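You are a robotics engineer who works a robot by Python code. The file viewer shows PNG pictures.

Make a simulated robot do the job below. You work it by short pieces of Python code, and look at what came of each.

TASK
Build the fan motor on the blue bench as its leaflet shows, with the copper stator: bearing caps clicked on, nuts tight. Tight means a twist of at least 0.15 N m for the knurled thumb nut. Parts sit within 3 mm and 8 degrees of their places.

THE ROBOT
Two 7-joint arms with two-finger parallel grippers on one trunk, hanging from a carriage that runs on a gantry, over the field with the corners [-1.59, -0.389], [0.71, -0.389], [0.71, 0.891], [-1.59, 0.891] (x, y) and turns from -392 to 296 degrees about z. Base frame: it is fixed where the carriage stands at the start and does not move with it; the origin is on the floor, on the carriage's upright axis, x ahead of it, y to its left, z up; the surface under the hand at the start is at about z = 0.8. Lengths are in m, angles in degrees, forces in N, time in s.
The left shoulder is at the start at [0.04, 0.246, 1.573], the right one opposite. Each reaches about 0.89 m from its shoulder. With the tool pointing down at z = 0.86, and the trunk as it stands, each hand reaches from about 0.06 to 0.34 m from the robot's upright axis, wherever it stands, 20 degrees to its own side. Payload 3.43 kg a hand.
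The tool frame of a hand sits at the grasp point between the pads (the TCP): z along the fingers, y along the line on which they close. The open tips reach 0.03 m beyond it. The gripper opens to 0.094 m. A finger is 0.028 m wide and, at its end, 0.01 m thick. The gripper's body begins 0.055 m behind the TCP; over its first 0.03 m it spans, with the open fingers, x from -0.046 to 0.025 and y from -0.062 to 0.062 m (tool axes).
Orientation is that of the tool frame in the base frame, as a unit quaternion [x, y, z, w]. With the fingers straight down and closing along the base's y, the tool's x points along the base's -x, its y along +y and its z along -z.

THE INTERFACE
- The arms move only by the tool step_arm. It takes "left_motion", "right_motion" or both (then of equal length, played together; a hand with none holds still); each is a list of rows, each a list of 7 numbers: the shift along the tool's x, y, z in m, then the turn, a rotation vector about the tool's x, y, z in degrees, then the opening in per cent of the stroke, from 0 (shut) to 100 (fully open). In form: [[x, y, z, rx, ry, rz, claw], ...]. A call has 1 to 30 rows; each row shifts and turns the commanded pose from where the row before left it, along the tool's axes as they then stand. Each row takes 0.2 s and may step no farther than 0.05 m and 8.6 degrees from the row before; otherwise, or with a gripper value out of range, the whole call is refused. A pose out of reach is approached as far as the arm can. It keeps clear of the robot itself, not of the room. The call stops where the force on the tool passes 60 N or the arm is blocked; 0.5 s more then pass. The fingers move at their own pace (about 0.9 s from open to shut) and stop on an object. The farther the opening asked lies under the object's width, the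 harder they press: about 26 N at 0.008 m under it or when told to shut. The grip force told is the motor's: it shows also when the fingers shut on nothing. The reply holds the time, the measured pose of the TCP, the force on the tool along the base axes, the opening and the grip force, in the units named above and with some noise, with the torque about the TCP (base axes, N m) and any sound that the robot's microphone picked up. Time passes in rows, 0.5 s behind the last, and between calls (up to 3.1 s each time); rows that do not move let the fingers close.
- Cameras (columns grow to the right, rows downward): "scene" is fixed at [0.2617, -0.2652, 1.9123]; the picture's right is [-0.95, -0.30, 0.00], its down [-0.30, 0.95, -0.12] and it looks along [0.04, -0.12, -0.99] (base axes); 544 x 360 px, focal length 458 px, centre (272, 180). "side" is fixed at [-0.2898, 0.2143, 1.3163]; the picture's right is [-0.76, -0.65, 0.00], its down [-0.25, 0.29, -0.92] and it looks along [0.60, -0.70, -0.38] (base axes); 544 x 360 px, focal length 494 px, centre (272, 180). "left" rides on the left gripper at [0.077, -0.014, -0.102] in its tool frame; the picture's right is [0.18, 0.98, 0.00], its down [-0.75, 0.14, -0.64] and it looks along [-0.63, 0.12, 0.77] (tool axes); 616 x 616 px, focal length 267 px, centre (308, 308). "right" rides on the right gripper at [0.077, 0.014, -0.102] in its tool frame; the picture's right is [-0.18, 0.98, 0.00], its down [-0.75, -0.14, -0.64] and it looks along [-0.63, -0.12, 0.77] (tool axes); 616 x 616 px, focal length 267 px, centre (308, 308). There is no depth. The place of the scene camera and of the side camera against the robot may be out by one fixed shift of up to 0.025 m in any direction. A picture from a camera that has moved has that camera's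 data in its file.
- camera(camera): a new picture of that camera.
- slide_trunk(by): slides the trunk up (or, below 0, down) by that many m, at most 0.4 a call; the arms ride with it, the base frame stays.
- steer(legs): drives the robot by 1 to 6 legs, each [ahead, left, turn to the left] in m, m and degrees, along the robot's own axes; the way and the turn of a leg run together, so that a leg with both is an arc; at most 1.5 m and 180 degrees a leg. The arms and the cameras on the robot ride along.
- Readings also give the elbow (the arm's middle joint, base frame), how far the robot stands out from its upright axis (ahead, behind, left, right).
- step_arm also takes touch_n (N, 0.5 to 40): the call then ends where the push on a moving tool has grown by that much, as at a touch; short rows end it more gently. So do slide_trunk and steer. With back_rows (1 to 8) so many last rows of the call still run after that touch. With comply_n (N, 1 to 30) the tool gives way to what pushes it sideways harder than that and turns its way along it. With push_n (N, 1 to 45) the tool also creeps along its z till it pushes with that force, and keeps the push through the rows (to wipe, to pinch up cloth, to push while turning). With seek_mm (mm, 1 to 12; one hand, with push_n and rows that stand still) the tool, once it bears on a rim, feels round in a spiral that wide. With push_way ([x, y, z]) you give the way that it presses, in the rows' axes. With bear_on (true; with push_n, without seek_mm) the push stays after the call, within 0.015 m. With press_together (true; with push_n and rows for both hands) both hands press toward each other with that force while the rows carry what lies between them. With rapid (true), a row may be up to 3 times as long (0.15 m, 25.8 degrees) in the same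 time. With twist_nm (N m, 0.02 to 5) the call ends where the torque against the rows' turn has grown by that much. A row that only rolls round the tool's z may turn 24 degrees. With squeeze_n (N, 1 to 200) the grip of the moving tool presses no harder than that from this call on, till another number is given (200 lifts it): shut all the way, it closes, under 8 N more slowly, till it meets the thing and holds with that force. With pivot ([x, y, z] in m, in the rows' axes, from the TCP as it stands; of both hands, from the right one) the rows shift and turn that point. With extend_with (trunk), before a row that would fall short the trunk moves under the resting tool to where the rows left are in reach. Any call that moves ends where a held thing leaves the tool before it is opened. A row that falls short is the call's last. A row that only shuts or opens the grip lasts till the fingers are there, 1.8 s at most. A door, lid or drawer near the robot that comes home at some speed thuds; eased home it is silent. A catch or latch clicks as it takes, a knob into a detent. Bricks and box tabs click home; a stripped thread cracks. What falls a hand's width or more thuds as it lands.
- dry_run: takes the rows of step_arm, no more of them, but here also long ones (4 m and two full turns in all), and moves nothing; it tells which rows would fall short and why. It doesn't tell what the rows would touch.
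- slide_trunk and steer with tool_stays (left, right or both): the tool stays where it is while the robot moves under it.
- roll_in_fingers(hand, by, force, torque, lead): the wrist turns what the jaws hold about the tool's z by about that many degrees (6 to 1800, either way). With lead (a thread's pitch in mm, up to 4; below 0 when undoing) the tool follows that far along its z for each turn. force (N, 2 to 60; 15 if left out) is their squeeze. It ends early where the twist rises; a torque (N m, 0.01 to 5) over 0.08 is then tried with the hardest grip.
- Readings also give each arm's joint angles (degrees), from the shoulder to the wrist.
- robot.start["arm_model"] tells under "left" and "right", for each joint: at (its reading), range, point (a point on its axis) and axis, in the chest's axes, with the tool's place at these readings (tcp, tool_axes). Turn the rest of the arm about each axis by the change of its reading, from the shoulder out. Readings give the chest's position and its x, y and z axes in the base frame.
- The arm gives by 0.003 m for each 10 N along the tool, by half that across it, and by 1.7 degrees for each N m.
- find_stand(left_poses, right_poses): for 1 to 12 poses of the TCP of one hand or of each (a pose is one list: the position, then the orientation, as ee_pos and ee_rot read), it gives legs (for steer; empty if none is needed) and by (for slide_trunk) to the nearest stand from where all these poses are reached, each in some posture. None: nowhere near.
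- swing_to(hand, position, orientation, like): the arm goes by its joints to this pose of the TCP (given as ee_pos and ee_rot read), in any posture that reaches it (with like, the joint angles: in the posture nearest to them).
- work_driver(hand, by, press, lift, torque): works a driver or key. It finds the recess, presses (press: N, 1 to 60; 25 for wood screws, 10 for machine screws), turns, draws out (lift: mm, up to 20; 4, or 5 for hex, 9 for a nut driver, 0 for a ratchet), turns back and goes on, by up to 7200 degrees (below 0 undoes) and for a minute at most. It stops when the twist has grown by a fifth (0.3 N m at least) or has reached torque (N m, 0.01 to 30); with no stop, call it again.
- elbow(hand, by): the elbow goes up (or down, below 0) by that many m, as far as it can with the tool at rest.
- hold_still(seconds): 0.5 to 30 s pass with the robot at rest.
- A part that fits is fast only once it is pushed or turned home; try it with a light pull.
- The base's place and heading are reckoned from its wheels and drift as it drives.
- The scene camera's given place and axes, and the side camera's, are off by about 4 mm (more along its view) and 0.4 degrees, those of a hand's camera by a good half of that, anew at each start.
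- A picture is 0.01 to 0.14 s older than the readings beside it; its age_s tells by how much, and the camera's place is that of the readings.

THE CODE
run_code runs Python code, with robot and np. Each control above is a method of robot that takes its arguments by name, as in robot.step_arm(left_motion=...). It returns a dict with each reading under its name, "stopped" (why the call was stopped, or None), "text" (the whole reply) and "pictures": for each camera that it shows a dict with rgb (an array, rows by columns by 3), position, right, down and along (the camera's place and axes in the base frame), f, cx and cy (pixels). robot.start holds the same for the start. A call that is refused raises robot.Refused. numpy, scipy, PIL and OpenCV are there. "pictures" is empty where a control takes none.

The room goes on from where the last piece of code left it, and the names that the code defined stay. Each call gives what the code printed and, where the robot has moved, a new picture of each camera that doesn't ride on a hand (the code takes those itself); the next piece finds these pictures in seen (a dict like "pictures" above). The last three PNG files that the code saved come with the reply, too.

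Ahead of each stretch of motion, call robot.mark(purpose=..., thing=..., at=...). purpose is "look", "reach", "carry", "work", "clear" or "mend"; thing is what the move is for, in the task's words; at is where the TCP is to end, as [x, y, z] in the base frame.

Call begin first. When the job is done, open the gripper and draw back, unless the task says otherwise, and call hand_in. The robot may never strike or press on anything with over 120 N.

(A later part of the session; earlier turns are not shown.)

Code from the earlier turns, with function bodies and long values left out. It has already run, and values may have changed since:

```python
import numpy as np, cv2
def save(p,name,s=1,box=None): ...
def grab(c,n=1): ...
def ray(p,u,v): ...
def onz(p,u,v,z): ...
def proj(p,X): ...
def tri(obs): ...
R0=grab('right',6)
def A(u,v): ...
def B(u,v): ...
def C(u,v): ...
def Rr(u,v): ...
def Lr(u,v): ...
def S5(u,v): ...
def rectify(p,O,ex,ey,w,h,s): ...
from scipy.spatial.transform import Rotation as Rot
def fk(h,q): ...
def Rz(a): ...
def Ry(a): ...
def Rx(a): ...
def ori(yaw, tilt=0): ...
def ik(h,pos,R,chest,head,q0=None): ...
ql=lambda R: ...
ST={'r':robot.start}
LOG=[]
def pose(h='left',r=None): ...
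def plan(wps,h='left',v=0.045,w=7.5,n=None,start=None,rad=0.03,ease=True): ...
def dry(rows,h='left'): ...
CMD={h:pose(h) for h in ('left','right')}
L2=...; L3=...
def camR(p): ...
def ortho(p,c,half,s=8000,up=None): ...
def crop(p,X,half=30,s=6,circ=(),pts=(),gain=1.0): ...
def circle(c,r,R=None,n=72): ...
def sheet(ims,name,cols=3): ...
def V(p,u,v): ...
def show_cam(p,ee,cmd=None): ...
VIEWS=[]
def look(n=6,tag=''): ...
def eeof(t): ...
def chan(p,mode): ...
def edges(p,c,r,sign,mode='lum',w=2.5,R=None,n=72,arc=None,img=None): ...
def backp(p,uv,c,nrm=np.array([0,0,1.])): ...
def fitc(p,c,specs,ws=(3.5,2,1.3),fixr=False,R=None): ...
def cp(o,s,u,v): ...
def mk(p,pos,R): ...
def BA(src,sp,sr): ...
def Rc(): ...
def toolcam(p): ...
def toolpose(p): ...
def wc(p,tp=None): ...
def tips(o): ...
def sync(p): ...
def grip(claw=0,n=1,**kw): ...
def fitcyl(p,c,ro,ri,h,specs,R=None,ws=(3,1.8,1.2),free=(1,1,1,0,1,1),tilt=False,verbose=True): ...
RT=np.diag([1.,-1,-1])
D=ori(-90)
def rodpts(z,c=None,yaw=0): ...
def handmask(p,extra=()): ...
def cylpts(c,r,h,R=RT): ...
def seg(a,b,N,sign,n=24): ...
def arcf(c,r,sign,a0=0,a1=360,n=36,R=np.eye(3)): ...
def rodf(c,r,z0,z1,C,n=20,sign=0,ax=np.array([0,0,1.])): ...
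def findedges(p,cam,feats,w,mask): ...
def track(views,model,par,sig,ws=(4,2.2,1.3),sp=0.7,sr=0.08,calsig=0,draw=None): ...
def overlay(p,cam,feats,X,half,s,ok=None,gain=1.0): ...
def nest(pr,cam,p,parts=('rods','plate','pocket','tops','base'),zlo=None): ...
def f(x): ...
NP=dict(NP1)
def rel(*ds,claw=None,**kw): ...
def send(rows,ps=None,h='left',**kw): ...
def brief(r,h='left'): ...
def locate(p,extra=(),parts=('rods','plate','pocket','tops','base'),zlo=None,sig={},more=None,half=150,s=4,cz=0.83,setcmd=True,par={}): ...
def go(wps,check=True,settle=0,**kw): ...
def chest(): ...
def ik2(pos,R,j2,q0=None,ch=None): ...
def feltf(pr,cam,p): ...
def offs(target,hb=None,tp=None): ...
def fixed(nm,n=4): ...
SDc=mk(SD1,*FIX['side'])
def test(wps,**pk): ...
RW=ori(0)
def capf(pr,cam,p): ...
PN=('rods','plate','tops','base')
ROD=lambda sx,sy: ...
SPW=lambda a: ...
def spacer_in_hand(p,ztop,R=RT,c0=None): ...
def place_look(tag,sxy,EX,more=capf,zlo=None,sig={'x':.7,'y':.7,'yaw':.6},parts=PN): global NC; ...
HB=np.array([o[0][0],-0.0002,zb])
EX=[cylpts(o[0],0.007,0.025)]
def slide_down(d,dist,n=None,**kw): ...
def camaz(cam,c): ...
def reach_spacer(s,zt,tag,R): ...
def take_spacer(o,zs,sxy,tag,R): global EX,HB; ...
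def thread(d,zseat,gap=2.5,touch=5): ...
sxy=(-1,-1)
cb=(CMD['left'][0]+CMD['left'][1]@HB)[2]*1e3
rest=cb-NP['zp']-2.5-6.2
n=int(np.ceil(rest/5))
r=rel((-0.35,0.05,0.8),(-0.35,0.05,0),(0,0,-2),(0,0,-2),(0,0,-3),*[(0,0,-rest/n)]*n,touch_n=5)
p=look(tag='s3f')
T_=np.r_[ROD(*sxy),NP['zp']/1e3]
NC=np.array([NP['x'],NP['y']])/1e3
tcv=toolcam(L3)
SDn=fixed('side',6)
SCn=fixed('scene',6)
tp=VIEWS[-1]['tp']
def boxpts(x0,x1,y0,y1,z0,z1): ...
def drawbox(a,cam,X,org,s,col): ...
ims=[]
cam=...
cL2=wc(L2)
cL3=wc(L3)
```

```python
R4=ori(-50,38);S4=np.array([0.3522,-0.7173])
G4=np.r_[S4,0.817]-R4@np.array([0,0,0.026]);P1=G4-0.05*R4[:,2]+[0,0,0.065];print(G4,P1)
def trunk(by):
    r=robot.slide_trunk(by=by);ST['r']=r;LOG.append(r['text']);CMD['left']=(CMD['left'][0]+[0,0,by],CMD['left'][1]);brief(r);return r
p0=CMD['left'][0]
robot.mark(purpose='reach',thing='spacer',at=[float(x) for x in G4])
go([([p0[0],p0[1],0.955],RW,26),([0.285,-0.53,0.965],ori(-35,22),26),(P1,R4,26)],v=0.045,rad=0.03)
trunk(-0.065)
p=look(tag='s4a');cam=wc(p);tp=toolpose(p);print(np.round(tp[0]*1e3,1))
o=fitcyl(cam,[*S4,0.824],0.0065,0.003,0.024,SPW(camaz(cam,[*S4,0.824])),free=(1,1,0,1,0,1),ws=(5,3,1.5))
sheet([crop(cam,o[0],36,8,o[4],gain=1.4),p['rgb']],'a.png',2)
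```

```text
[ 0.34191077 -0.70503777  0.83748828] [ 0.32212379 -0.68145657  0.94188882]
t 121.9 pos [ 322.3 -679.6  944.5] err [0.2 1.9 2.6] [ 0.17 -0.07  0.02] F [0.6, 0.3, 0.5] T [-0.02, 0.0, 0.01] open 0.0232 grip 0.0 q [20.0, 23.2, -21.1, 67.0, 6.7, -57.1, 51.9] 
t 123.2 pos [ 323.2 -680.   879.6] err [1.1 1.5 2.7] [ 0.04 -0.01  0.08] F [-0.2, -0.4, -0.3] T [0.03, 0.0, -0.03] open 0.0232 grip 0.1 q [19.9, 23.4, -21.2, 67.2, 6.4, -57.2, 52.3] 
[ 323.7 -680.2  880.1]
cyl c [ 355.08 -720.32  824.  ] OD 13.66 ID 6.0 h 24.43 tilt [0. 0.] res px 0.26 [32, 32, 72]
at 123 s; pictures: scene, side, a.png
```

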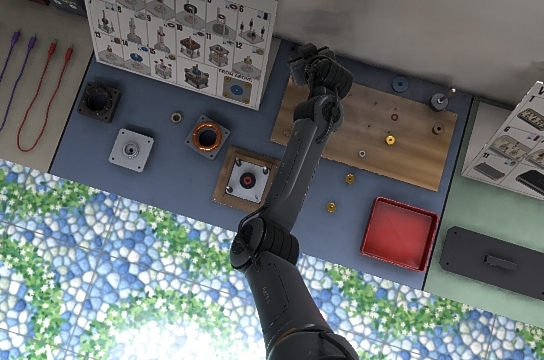

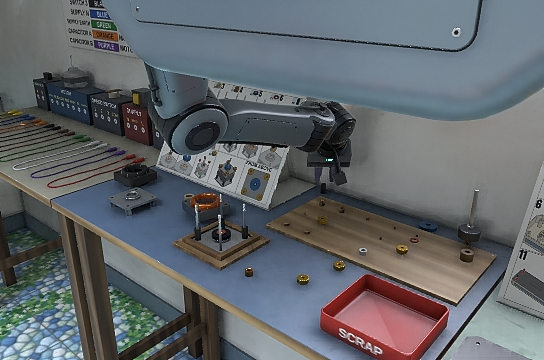

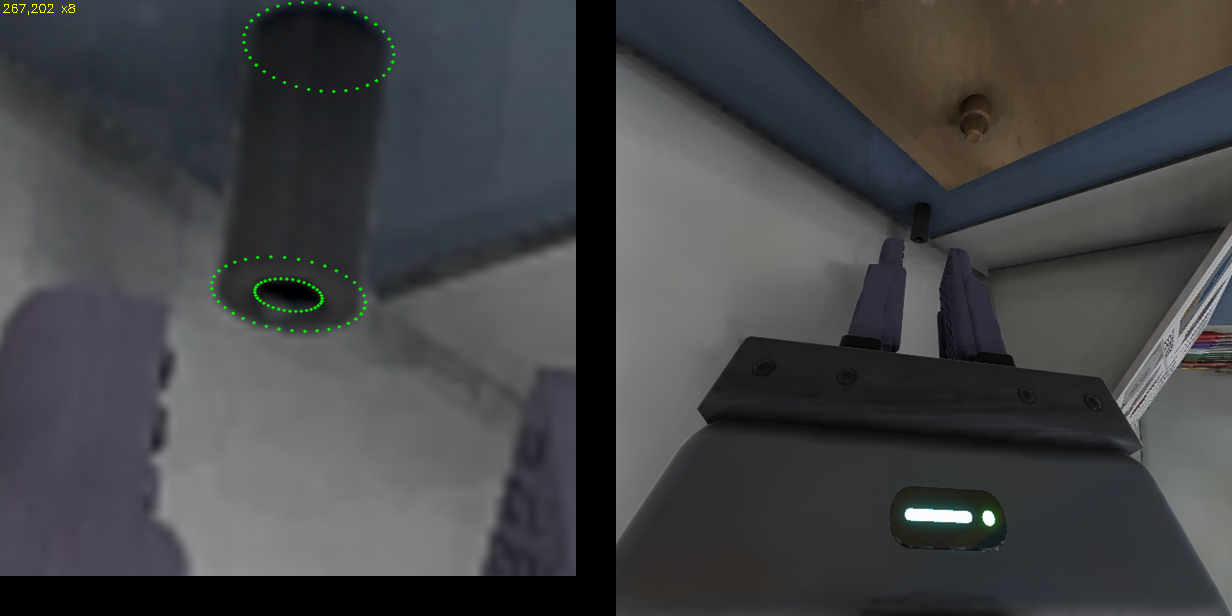

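```python
CMD['left']=(CMD['left'][0]+np.array([0.7,0.6,0.4])/1e3,CMD['left'][1])
go([(G4,R4,26)],v=0.012,touch_n=5)
p=look(tag='s4b');tp=toolpose(p);print(np.round(tp[0]*1e3,1))
up=tp[1].T@np.array([0,0,1.]);xx=np.array([1.,0,0]);xx-=up*(xx@up);xx/=np.linalg.norm(xx);R4t=np.array([xx,np.cross(up,xx),up]).T
c0=tp[1].T@(np.r_[S4,0.824]-tp[0]);print(np.round(c0*1e3,1))
def cylmodel(c,R,r,h,sgn=1,ri=None):
    def m(pr,cam,p):
        cc=np.array([pr['cx'],pr['cy'],pr['cz']])/1e3;Rm=R@Rot.from_rotvec(np.radians([pr.get('ax',0),pr.get('ay',0),0])).as_matrix();ax=Rm[:,2];b=cc-ax*pr.get('h',h*1e3)/1e3;rr=pr.get('r',r*1e3)/1e3
        v=Rm.T@(cam['position']-cc);a=np.degrees(np.arctan2(v[1],v[0]))
        fe=[arcf(cc,rr,sgn,a+110,a+250,14,Rm),arcf(b,rr,sgn,a-70,a+70,14,Rm)]
        fe+=rodf(b,rr,b[2]+0.001,b[2]+pr.get('h',h*1e3)/1e3-0.001,cam['position'],12,sgn,ax) if False else [seg(b+s*rr*np.cross(ax,Rm@[np.cos(np.radians(a)),np.sin(np.radians(a)),0]),cc+s*rr*np.cross(ax,Rm@[np.cos(np.radians(a)),np.sin(np.radians(a)),0]),s*np.cross(ax,Rm@[np.cos(np.radians(a)),np.sin(np.radians(a)),0]),sgn,12) for s in (1,-1)]
        return fe
    return m
I3=(np.zeros(3),np.eye(3));NOM=np.zeros((616,616),np.uint8)
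def infit(p,c0,R,r,h,sgn=1,sig=None,mask=None,ws=(5,3,1.5),half=40,s=8):
    m=cylmodel(c0,R,r,h,sgn);par={'cx':c0[0]*1e3,'cy':c0[1]*1e3,'cz':c0[2]*1e3,'r':r*1e3,'h':h*1e3,'ax':0,'ay':0}
    pr,cs=track([(p,NOM if mask is None else mask,I3)],m,par,sig or {'cx':2,'cy':2,'cz':2,'r':.05,'h':.2},ws=ws,sp=1e-4,sr=1e-5)
    c=np.array([pr['cx'],pr['cy'],pr['cz']])/1e3
    infit.im=overlay(p,cs[0][0],m(pr,cs[0][0],p),c-R[:,2]*h/2,half,s,track.E[0][2],gain=1.5);return c,pr
c,pr=infit(p,c0,R4t,0.0066,0.024);print('pad point on axis',np.round((c-up*0.007)*1e3,1))
sheet([infit.im,p['rgb']],'a.png',2)
```

```text
t 125.8 pos [ 341.6 -704.6  841. ] err [-0.3  0.4  3.5] [ 0.04 -0.01  0.08] F [-0.7, -0.4, -0.7] T [-0.02, -0.02, 0.02] open 0.0232 grip 0.1 q [27.6, 20.0, -22.3, 48.8, 5.6, -46.6, 51.8] 
[ 341.2 -705.1  841. ]
[-2.5  0.5 23.5]
{'cx': (np.float64(-2.99), np.float64(0.67)), 'cy': (np.float64(-0.55), np.float64(0.23)), 'cz': (np.float64(22.88), np.float64(1.07)), 'r': (np.float64(6.59), np.float64(0.05)), 'h': (np.float64(24.08), np.float64(0.19))}
  s4b corr [ 0.  0.  0. -0.  0.  0.] sd [0. 0. 0.] n 49
pad point on axis [ 1.3 -0.6 28.4]
at 126 s; pictures: scene, side, a.png
```

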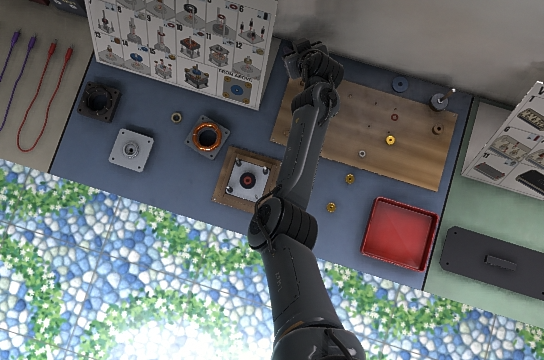

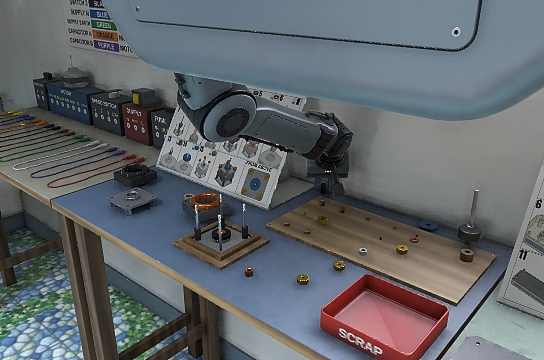

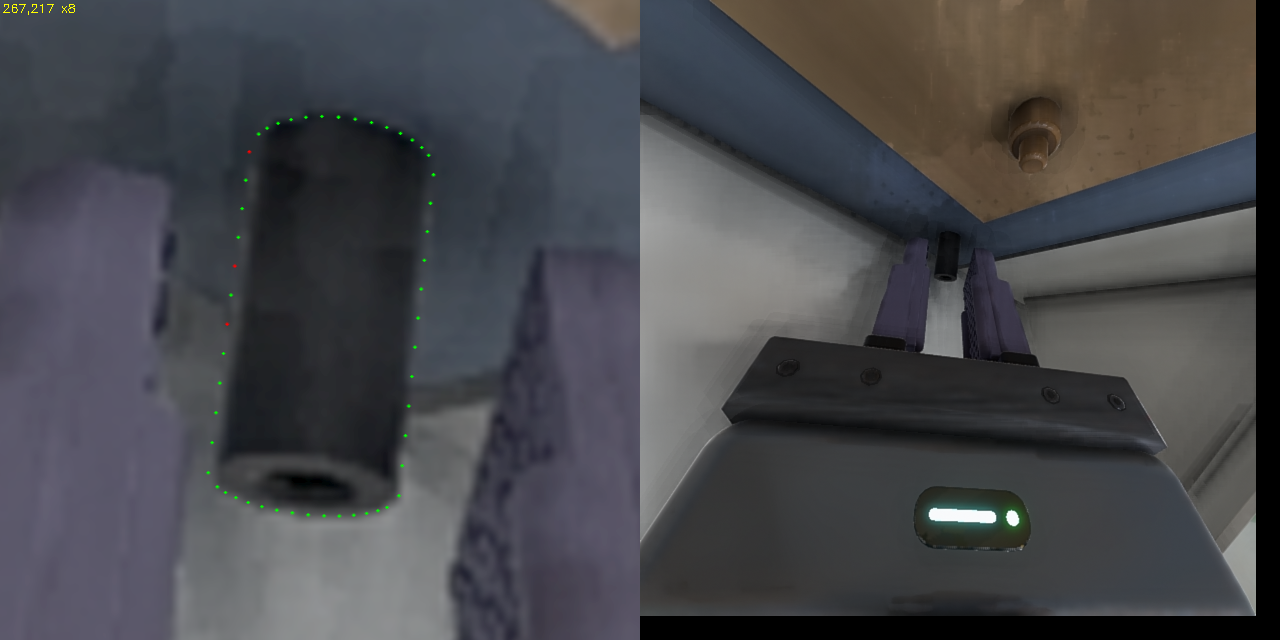

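```python
grip(0)
p=look(tag='s4c');mk_=handmask(p)
c1=0.5*(c+c0);c1[1]=-0.0002
c2,pr=infit(p,c1,R4t,0.0066,0.024,sig={'cx':.6,'cy':.3,'cz':.7,'r':.05,'h':.2},ws=(3,1.5));im1=infit.im
HB=c2-up*0.024;HB[1]=-0.0002;print('HB',np.round(HB*1e3,2));EX=[cylpts(c2,0.007,0.025,R4t)]
sxy=(-1,1);R5=ori(-10,38);tg=np.r_[ROD(*sxy),0.8896+0.009]-R5@HB
CMD['left']=(toolpose(p)[0],CMD['left'][1]);p0=CMD['left'][0]
robot.mark(purpose='carry',thing='spacer',at=[*map(float,tg[:2]),0.85])
wps=[(p0+[-0.004,0.005,0.02],R4),(p0+[-0.03,0.04,0.07],R4),([0.29,-0.52,0.955],ori(-30,38)),([tg[0],tg[1],0.955],R5),(tg,R5)]
if test(wps+[(tg-[0,0,0.083],R5)],v=0.045,rad=0.04):
    go(wps,v=0.045,rad=0.04)
    d=place_look('s4d',sxy,EX,zlo=0.84)
else: sheet([im1],'a.png',1)
```

```text
t 127.0 pos [ 341.5 -704.4  841. ] err [-0.4  0.6  3.5] [ 0.04 -0.01  0.08] F [0.2, 0.0, 0.2] T [-0.01, -0.05, 0.01] open 0.0121 grip 14.0 q [27.6, 20.0, -22.3, 48.8, 5.6, -46.7, 51.8] 
{'cx': (np.float64(-3.19), np.float64(0.33)), 'cy': (np.float64(-0.38), np.float64(0.2)), 'cz': (np.float64(22.9), np.float64(0.54)), 'r': (np.float64(6.59), np.float64(0.05)), 'h': (np.float64(24.03), np.float64(0.17))}
  s4c corr [ 0.  0.  0. -0.  0.  0.] sd [0. 0. 0.] n 35
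HB [11.56 -0.2  41.83]
14 every row is in reach
t 129.9 pos [ 313.2 -338.6  938. ] err [ 3.1  0.7 -0.7] [-0.13 -0.06  0.13] F [-0.4, 0.7, 0.4] T [0.03, 0.03, 0.04] open 0.012 grip 14.4 q [-3.7, 63.5, -55.1, 123.6, 40.7, -99.1, 101.9] 
{'x': (np.float64(359.75), np.float64(0.19)), 'y': (np.float64(-375.68), np.float64(0.17)), 'yaw': (np.float64(-0.36), np.float64(0.13))}
  s4d corr [-1.68 -0.34  0.33  0.    0.01 -0.  ] sd [0.17 0.19 0.21] n 287
TCP [ 312.1  -339.6   938.29] vs cmd [ 2.01 -0.33 -0.39] [-0.1  -0.06  0.04]
to go [-1.54  0.28 -8.59]
at 130 s; pictures: scene, side, a.png
```

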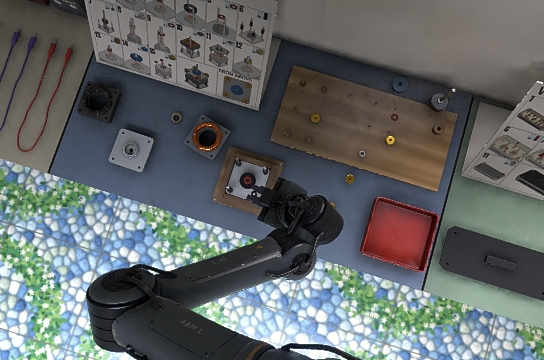

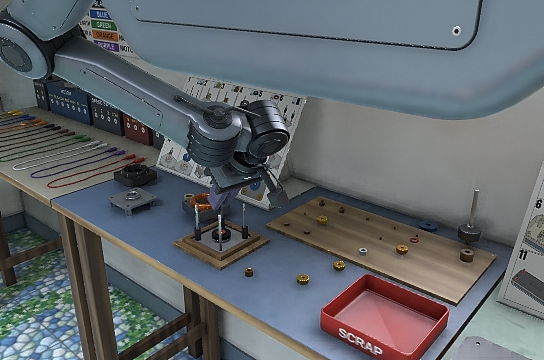

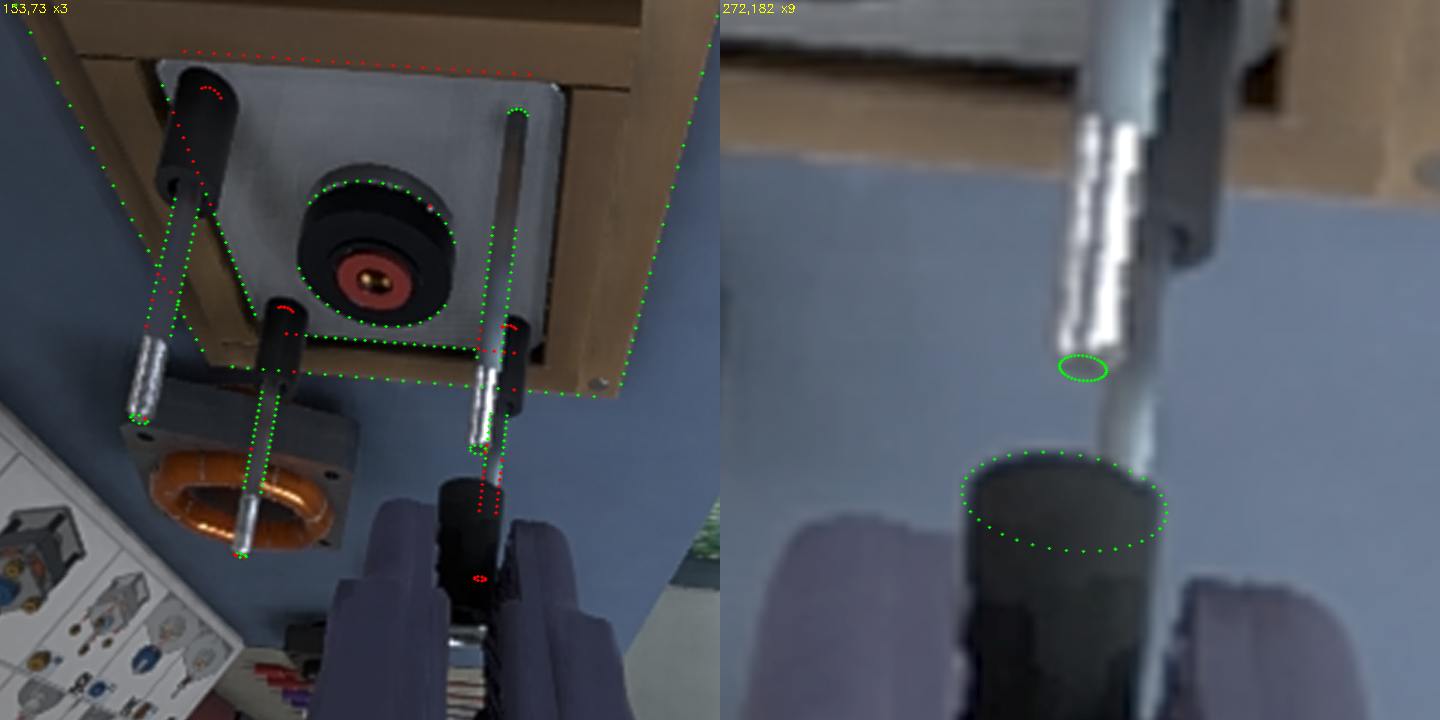

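```python
r=rel((d[0]*0.5,d[1]*0.5,(d[2]+3)*0.55),(d[0]*0.3,d[1]*0.3,(d[2]+3)*0.45))
def thr(sxy):
    def m(pr,cam,p):
        c=np.array([pr['x'],pr['y']])/1e3+Rz(pr['yaw'])[:2,:2]@np.array(sxy)*0.033
        return capf(pr,cam,p)+rodf(c,0.0025,0.876,0.8875,cam['position'],30)
    return m
d=place_look('s4e',sxy,EX,zlo=0.84,more=thr(sxy))
c2,pr=infit(VIEWS[-1],c2,R4t,0.0066,0.024,sig={'cx':.6,'cy':.3,'cz':.7,'r':.05,'h':.2},ws=(3,1.5))
```

```text
t 130.5 pos [ 310.  -339.1  931.7] err [-0.9  0.3 -1. ] [-0.21 -0.2  -0.02] F [1.0, 0.0, -0.9] T [-0.05, 0.03, 0.0] open 0.012 grip 13.6 q [-3.3, 62.9, -55.8, 122.7, 40.0, -98.5, 102.9] 
{'x': (np.float64(359.91), np.float64(0.2)), 'y': (np.float64(-375.77), np.float64(0.18)), 'yaw': (np.float64(-0.46), np.float64(0.14))}
  s4e corr [-0.49  0.26  0.42  0.01  0.01 -0.01] sd [0.18 0.19 0.23] n 283
TCP [ 309.96 -339.33  931.46] vs cmd [-0.91  0.04 -1.23] [-0.18 -0.15 -0.03]
to go [ 0.76  0.04 -1.8 ]
{'cx': (np.float64(-3.31), np.float64(0.32)), 'cy': (np.float64(-0.42), np.float64(0.17)), 'cz': (np.float64(22.87), np.float64(0.53)), 'r': (np.float64(6.59), np.float64(0.05)), 'h': (np.float64(24.02), np.float64(0.17))}
  s4e corr [ 0.  0.  0. -0.  0. -0.] sd [0. 0. 0.] n 33
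at 131 s; pictures: scene, side, a.png
```

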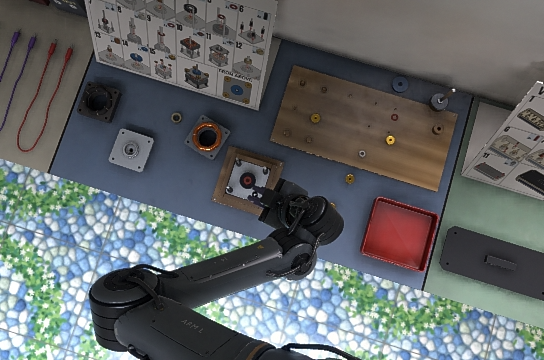

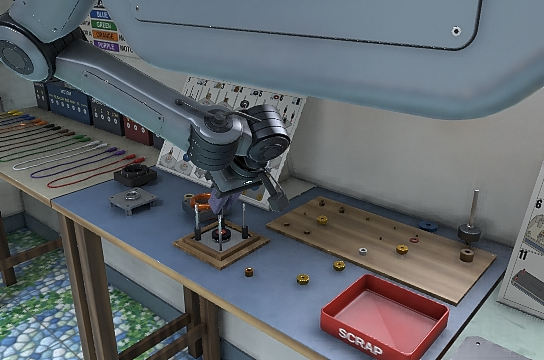

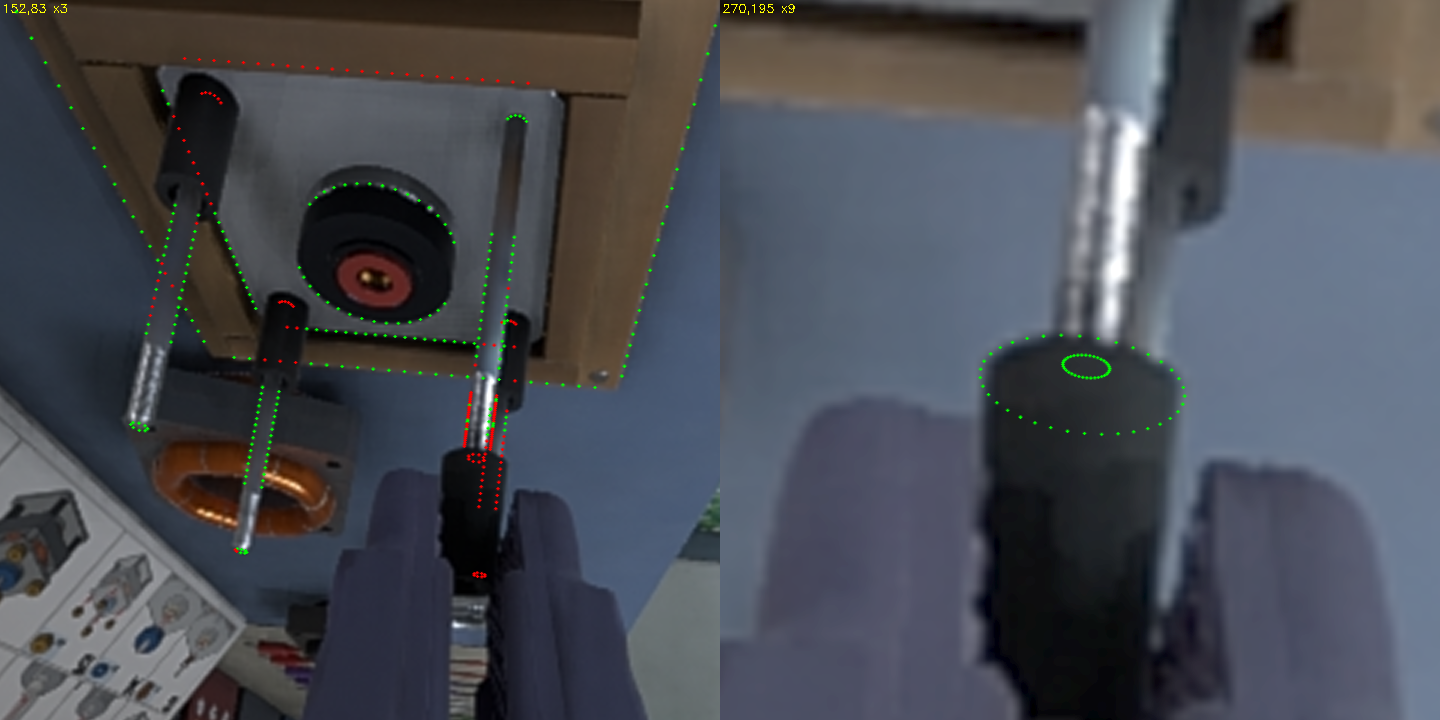

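```python
r=thread(d,NP['zp'],gap=3.5)
if not r['stopped']:
    robot.mark(purpose='clear',thing='spacer',at=[*map(float,ROD(*sxy)),0.95]);grip(25)
p=look(tag='s4f');cam,tp=locate(p,EX,parts=PN,more=capf,sig={'x':.7,'y':.7,'yaw':.6},zlo=0.84)
cs_=[(np.r_[ROD(a,b),z],0.0065) for a in (1,-1) for b in (1,-1) for z in (NP['zp']/1e3,NP['zp']/1e3+0.024)]
sheet([crop(cam,[*NC,0.825],150,4,cs_,gain=1.5)],'a.png',1)
```

```text
t 132.0 pos [ 309.  -338.   928.4] err [0. 0. 0.] [-0.16 -0.09 -0.13] F [0.2, 0.5, -0.2] T [0.02, 0.0, 0.0] open 0.012 grip 13.5 q [-3.2, 62.4, -56.0, 122.1, 39.8, -98.2, 103.0] STOP
   > stopped in row 5 (left hand): the force on the tool changed by as much as was asked; the commanded pose now lies on the row's line, as far along as the tool got
{'x': (np.float64(360.08), np.float64(0.21)), 'y': (np.float64(-375.82), np.float64(0.19)), 'yaw': (np.float64(-0.54), np.float64(0.15))}
  s4f corr [-0.01 -0.14 -0.3   0.01  0.01  0.  ] sd [0.19 0.19 0.23] n 266
TCP [ 309.3  -339.32  928.31] vs cmd [ 0.3  -1.32 -0.09] [-0.17 -0.03 -0.06]
at 132 s; pictures: scene, side, a.png
```

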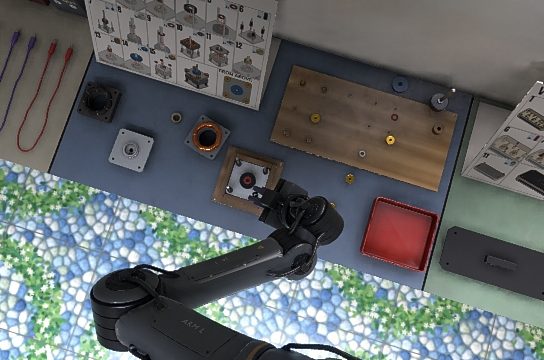

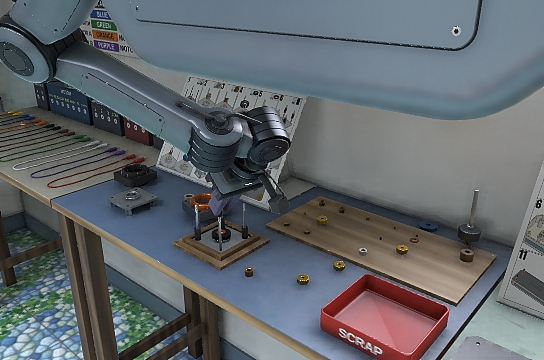

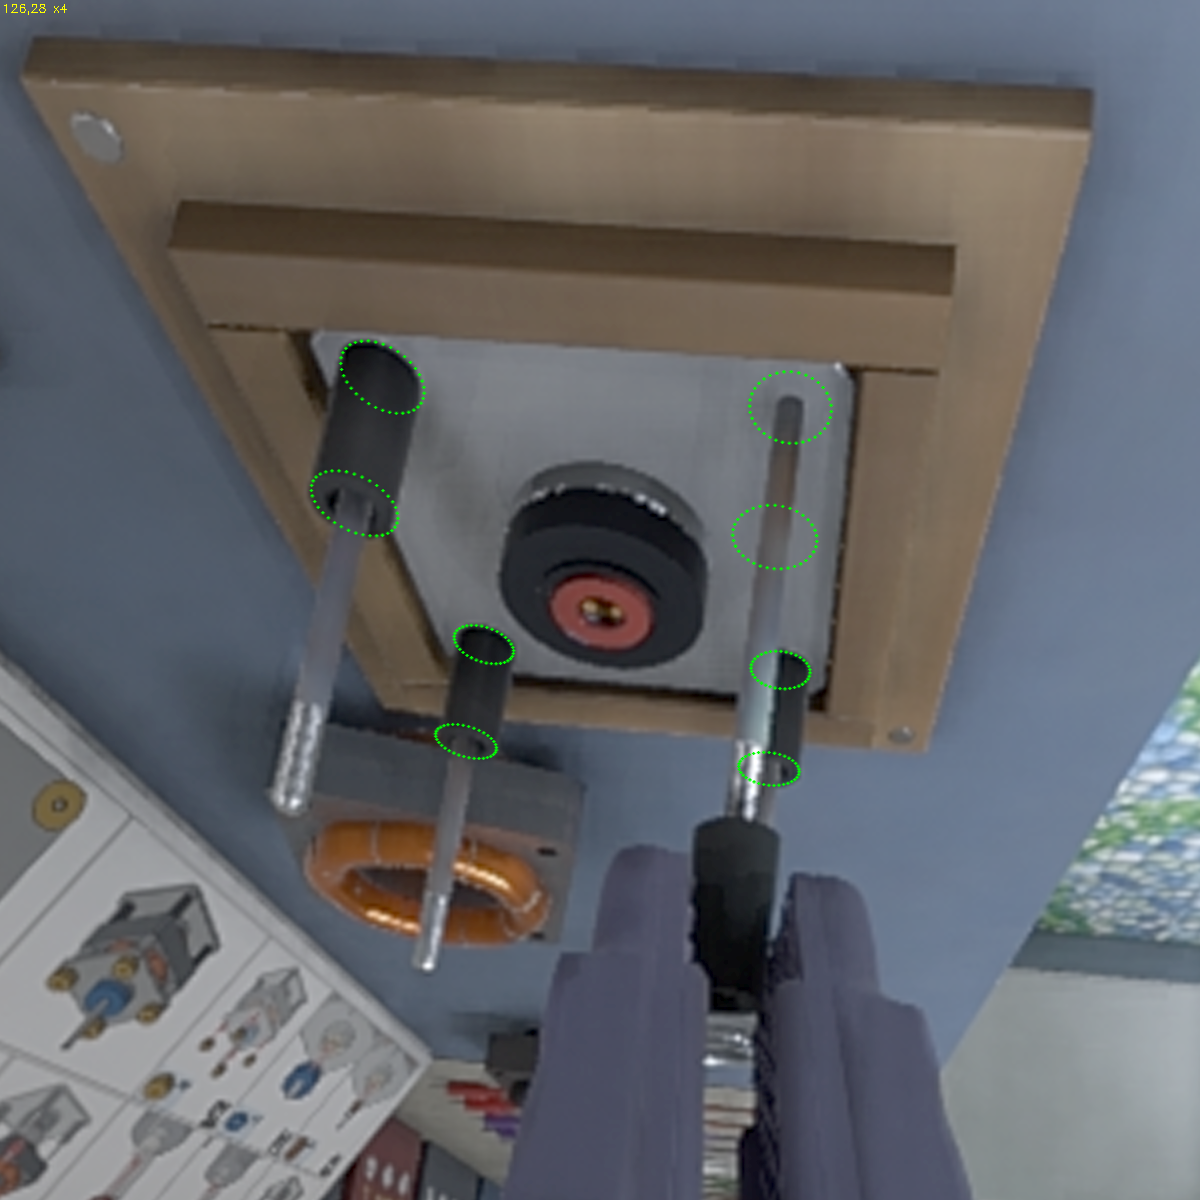

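```python
r=rel((0.8,0,1.2))
d=place_look('s4g',sxy,EX,zlo=0.84,more=thr(sxy))
c3,pr=infit(VIEWS[-1],c2,R4t,0.0066,0.024,sig={'cx':.6,'cy':.3,'cz':.7,'r':.05,'h':.2},ws=(3,1.5))
```

```text
t 132.7 pos [ 311.2 -340.5  930. ] err [ 1.1 -1.2  0.5] [-0.09 -0.06  0.02] F [-1.2, -0.1, -0.2] T [0.0, -0.01, -0.01] open 0.012 grip 13.9 q [-3.3, 62.6, -55.8, 122.3, 40.0, -98.4, 102.7] 
{'x': (np.float64(360.41), np.float64(0.2)), 'y': (np.float64(-376.06), np.float64(0.19)), 'yaw': (np.float64(-0.55), np.float64(0.15))}
  s4g corr [-0.99  0.57 -0.29 -0.    0.01 -0.  ] sd [0.18 0.19 0.22] n 283
TCP [ 310.18 -340.11  930.  ] vs cmd [ 0.08 -0.79  0.49] [-0.1  -0.05 -0.01]
to go [ 1.15  0.53 -0.3 ]
{'cx': (np.float64(-3.29), np.float64(0.33)), 'cy': (np.float64(-0.44), np.float64(0.17)), 'cz': (np.float64(22.89), np.float64(0.54)), 'r': (np.float64(6.59), np.float64(0.05)), 'h': (np.float64(24.04), np.float64(0.17))}
  s4g corr [-0.  0. -0. -0.  0. -0.] sd [0. 0. 0.] n 33
at 133 s; pictures: scene, side, a.png
```

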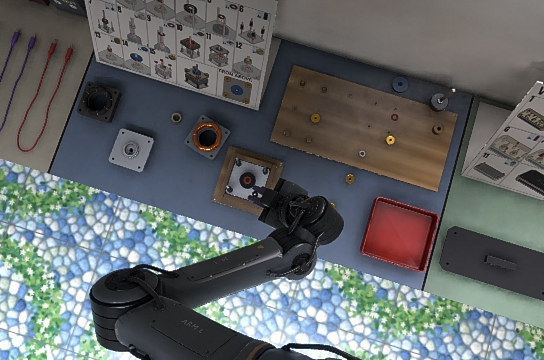

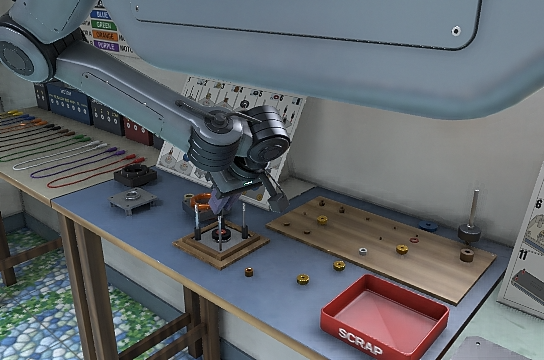

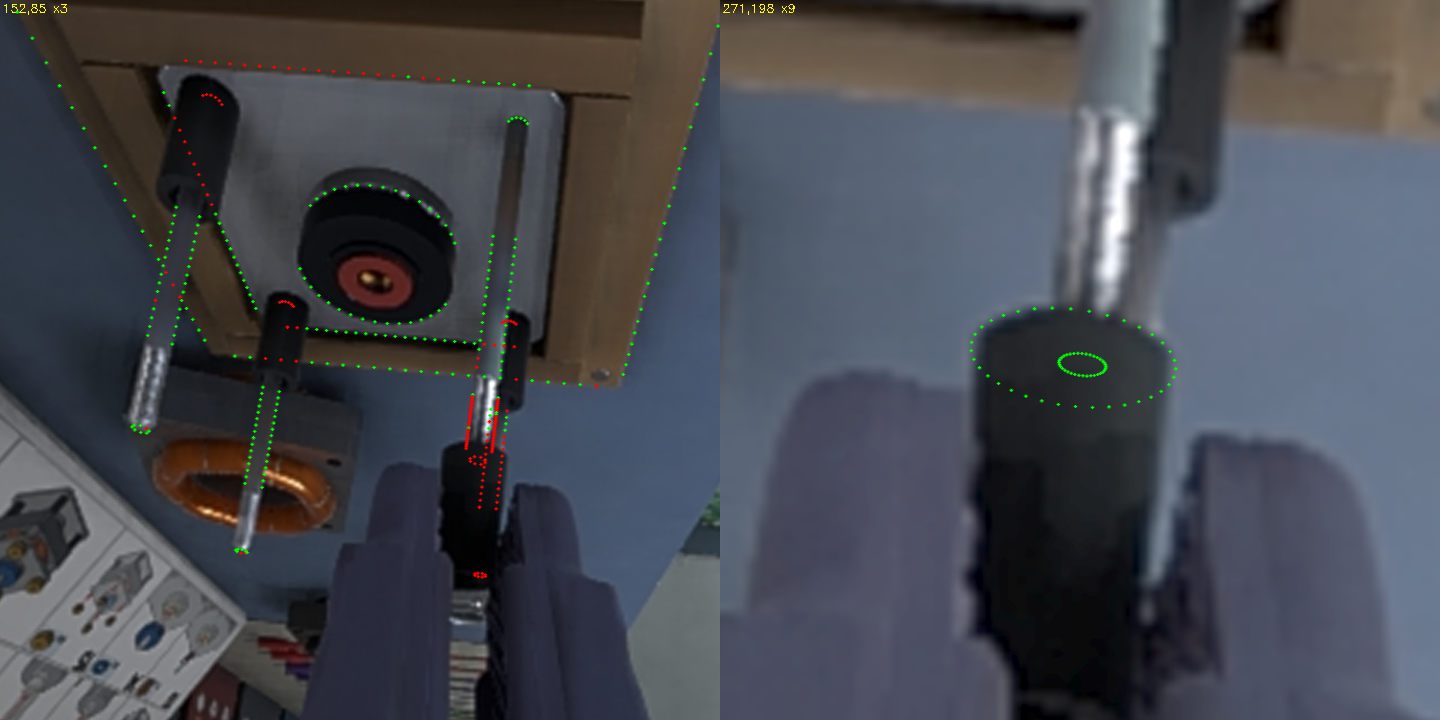

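```python
cb=(CMD['left'][0]+CMD['left'][1]@HB)[2]*1e3;rest=cb-NP['zp']-3.5-7;n=int(np.ceil(rest/5))
r=rel((0.7,0.3,0),(0.45,0.2,0),(0,0,-2),(0,0,-2),(0,0,-3),*[(0,0,-rest/n)]*n,touch_n=5)
if not r['stopped']:
    robot.mark(purpose='clear',thing='spacer',at=[*map(float,ROD(*sxy)),0.95]);grip(25)
p=look(tag='s4h');cam,tp=locate(p,EX,parts=PN,more=capf,sig={'x':.7,'y':.7,'yaw':.6},zlo=0.84)
cs_=[(np.r_[ROD(a,b),z],0.0065) for a in (1,-1) for b in (1,-1) for z in (NP['zp']/1e3,NP['zp']/1e3+0.024)]
sheet([crop(cam,[*NC,0.825],150,3,cs_,gain=1.5)],'a.png',1)
```

```text
t 136.2 pos [ 310.7 -339.   883.6] err [0. 0. 0.] [-0.2  -0.05 -0.01] F [-1.6, -0.1, -0.7] T [-0.02, 0.02, -0.04] open 0.0122 grip 13.5 q [-4.4, 57.7, -56.3, 114.4, 40.2, -92.9, 102.2] STOP
   > stopped in row 15 (left hand): the force on the tool changed by as much as was asked; the commanded pose now lies on the row's line, as far along as the tool got
{'x': (np.float64(362.44), np.float64(0.2)), 'y': (np.float64(-375.95), np.float64(0.25)), 'yaw': (np.float64(-0.39), np.float64(0.17))}
  s4h corr [-0.32 -0.19 -0.49 -0.   -0.   -0.01] sd [0.23 0.17 0.23] n 229
TCP [ 311.62 -338.93  883.75] vs cmd [0.92 0.07 0.15] [-0.2  -0.08 -0.04]
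at 136 s; pictures: scene, side, a.png
```

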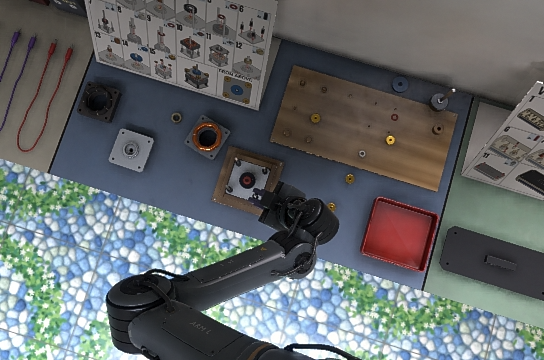

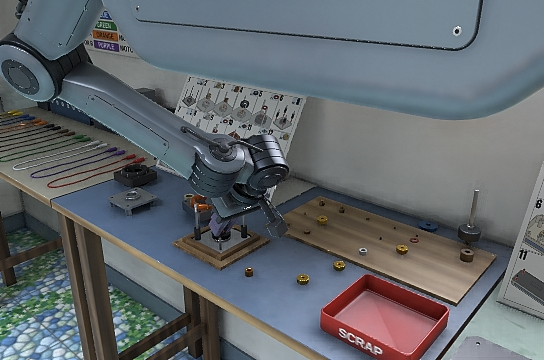

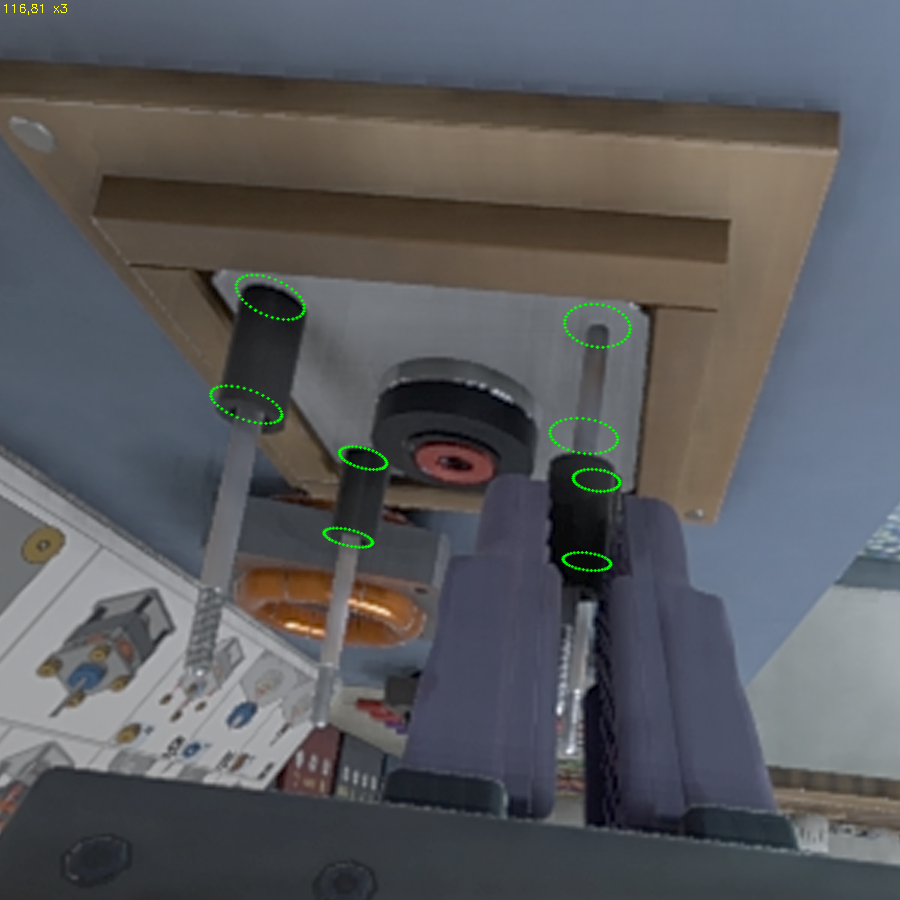

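```python
robot.mark(purpose='clear',thing='spacer',at=[*map(float,ROD(*sxy)),0.95]);grip(28)
NP['x'],NP['y'],NP['yaw']=360.0,-375.6,0.0;NC=np.array([NP['x'],NP['y']])/1e3
p=look(tag='s4i');cam,tp=locate(p,[],parts=('rods','tops','base'),more=capf,sig={'x':1,'y':1,'yaw':.8},zlo=0.84)
NP.update({k:locate.pr[k] for k in ('x','y','yaw')});NC=np.array([NP['x'],NP['y']])/1e3
cs_=[(np.r_[ROD(a,b),z],0.0065) for a in (1,-1) for b in (1,-1) for z in (NP['zp']/1e3,NP['zp']/1e3+0.024)]+[(np.r_[ROD(a,b),0.8896],0.0015) for a in (1,-1) for b in (1,-1)]
sheet([crop(cam,[*NC,0.825],130,4,cs_,gain=1.5)],'a.png',1)
```

```text
t 136.9 pos [ 311.3 -338.3  883.6] err [-0.3  0.6 -0.2] [-0.2  -0.05 -0.01] F [-0.3, 0.1, 0.3] T [0.01, 0.0, -0.01] open 0.0259 grip 0.0 q [-4.6, 57.7, -56.0, 114.4, 40.3, -92.8, 102.0] 
{'x': (np.float64(360.91), np.float64(0.23)), 'y': (np.float64(-376.04), np.float64(0.19)), 'yaw': (np.float64(-0.63), np.float64(0.17))}
  s4i corr [-0.36 -0.04  0.33 -0.    0.   -0.  ] sd [0.18 0.17 0.16] n 200
TCP [ 312.61 -338.7   884.17] vs cmd [0.99 0.23 0.41] [-0.2  -0.05 -0.02]
at 137 s; pictures: scene, side, a.png
```

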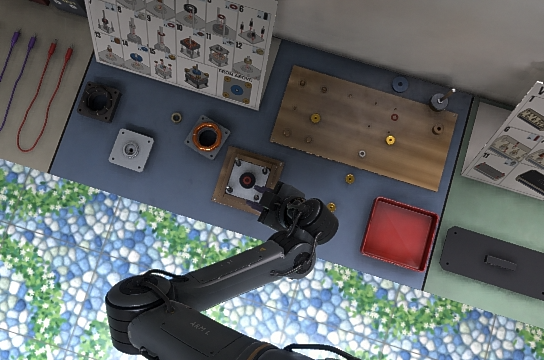

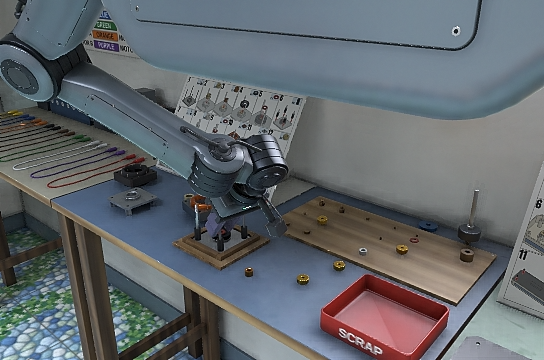

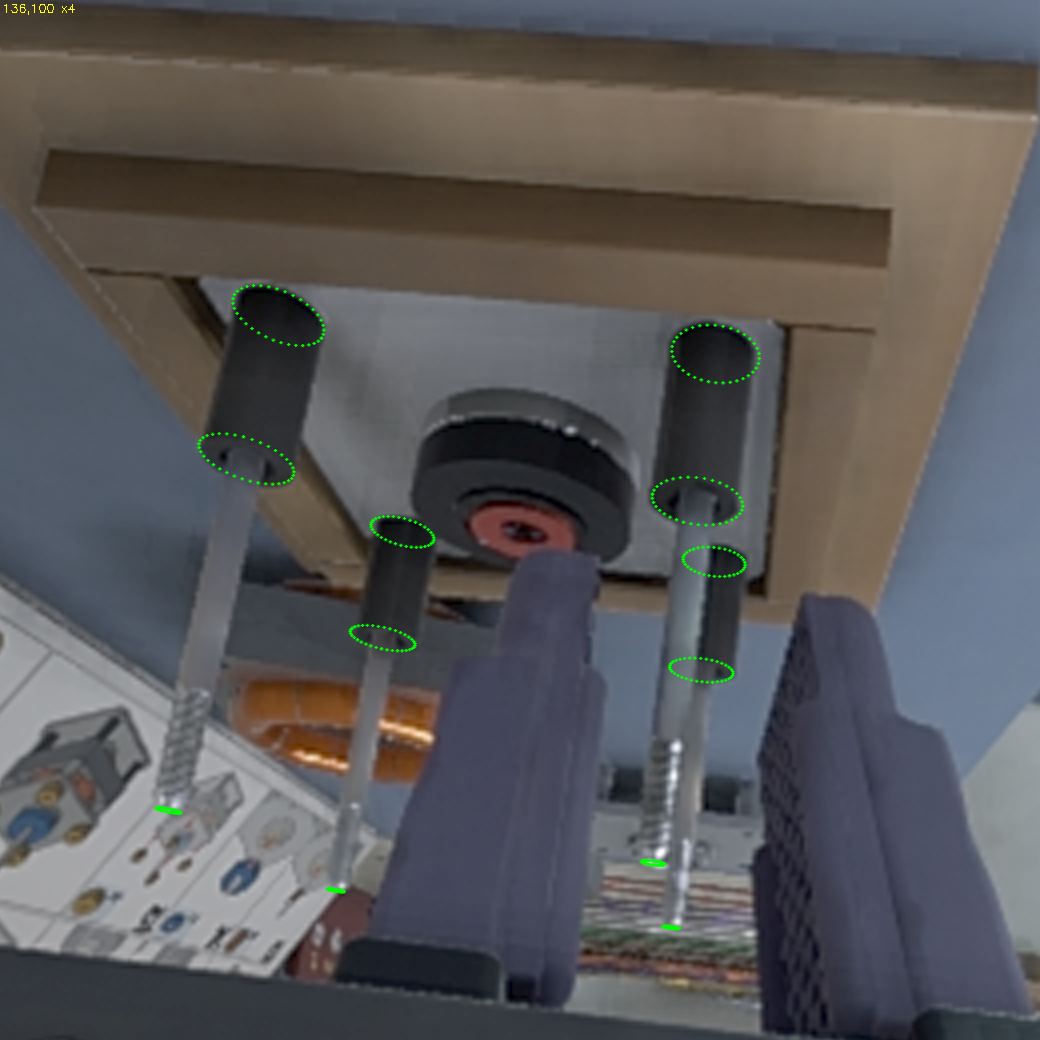

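```python
RO=np.array([-0.0205,-0.690]);p0=CMD['left'][0]
wps=[(p0+[-0.012,0,0.065],R5,30),([0.16,-0.47,1.0],ori(-50,18),34),([RO[0],RO[1]+0.004,1.008],D,34)]
if test(wps,v=0.047,rad=0.04):
    robot.mark(purpose='reach',thing='rotor',at=[*RO,0.897])
    go(wps,v=0.047,rad=0.04)
    pa=look(tag='r0')
    trunk(-0.04)
    p=look(tag='r1');cam=wc(p);tp=toolpose(p);print(np.round(tp[0]*1e3,1))
    sheet([crop(cam,[*RO,0.87],60,6,[([*RO,0.9243],0.004),([*RO,0.843],0.02)],gain=1.4),p['rgb']],'a.png',2)
```

```text
16 every row is in reach
t 140.6 pos [ -23.  -684.2 1011.1] err [-2.5  1.8  3.1] [ 0.08 -0.08 -0.16] F [-0.3, -0.5, 0.0] T [-0.03, 0.0, 0.02] open 0.0321 grip 0.1 q [39.6, -10.9, -17.9, 60.1, 17.0, -101.4, 2.6] 
t 141.7 pos [ -22.5 -685.1  971. ] err [-2.   0.9  3. ] [-0.24 -0.08 -0.16] F [-0.3, 1.1, -0.4] T [0.0, -0.01, 0.0] open 0.0321 grip 0.0 q [39.4, -10.7, -17.7, 60.5, 16.0, -101.4, 3.4] 
[ -22.6 -685.6  970.9]
at 142 s; pictures: scene, side, a.png
```

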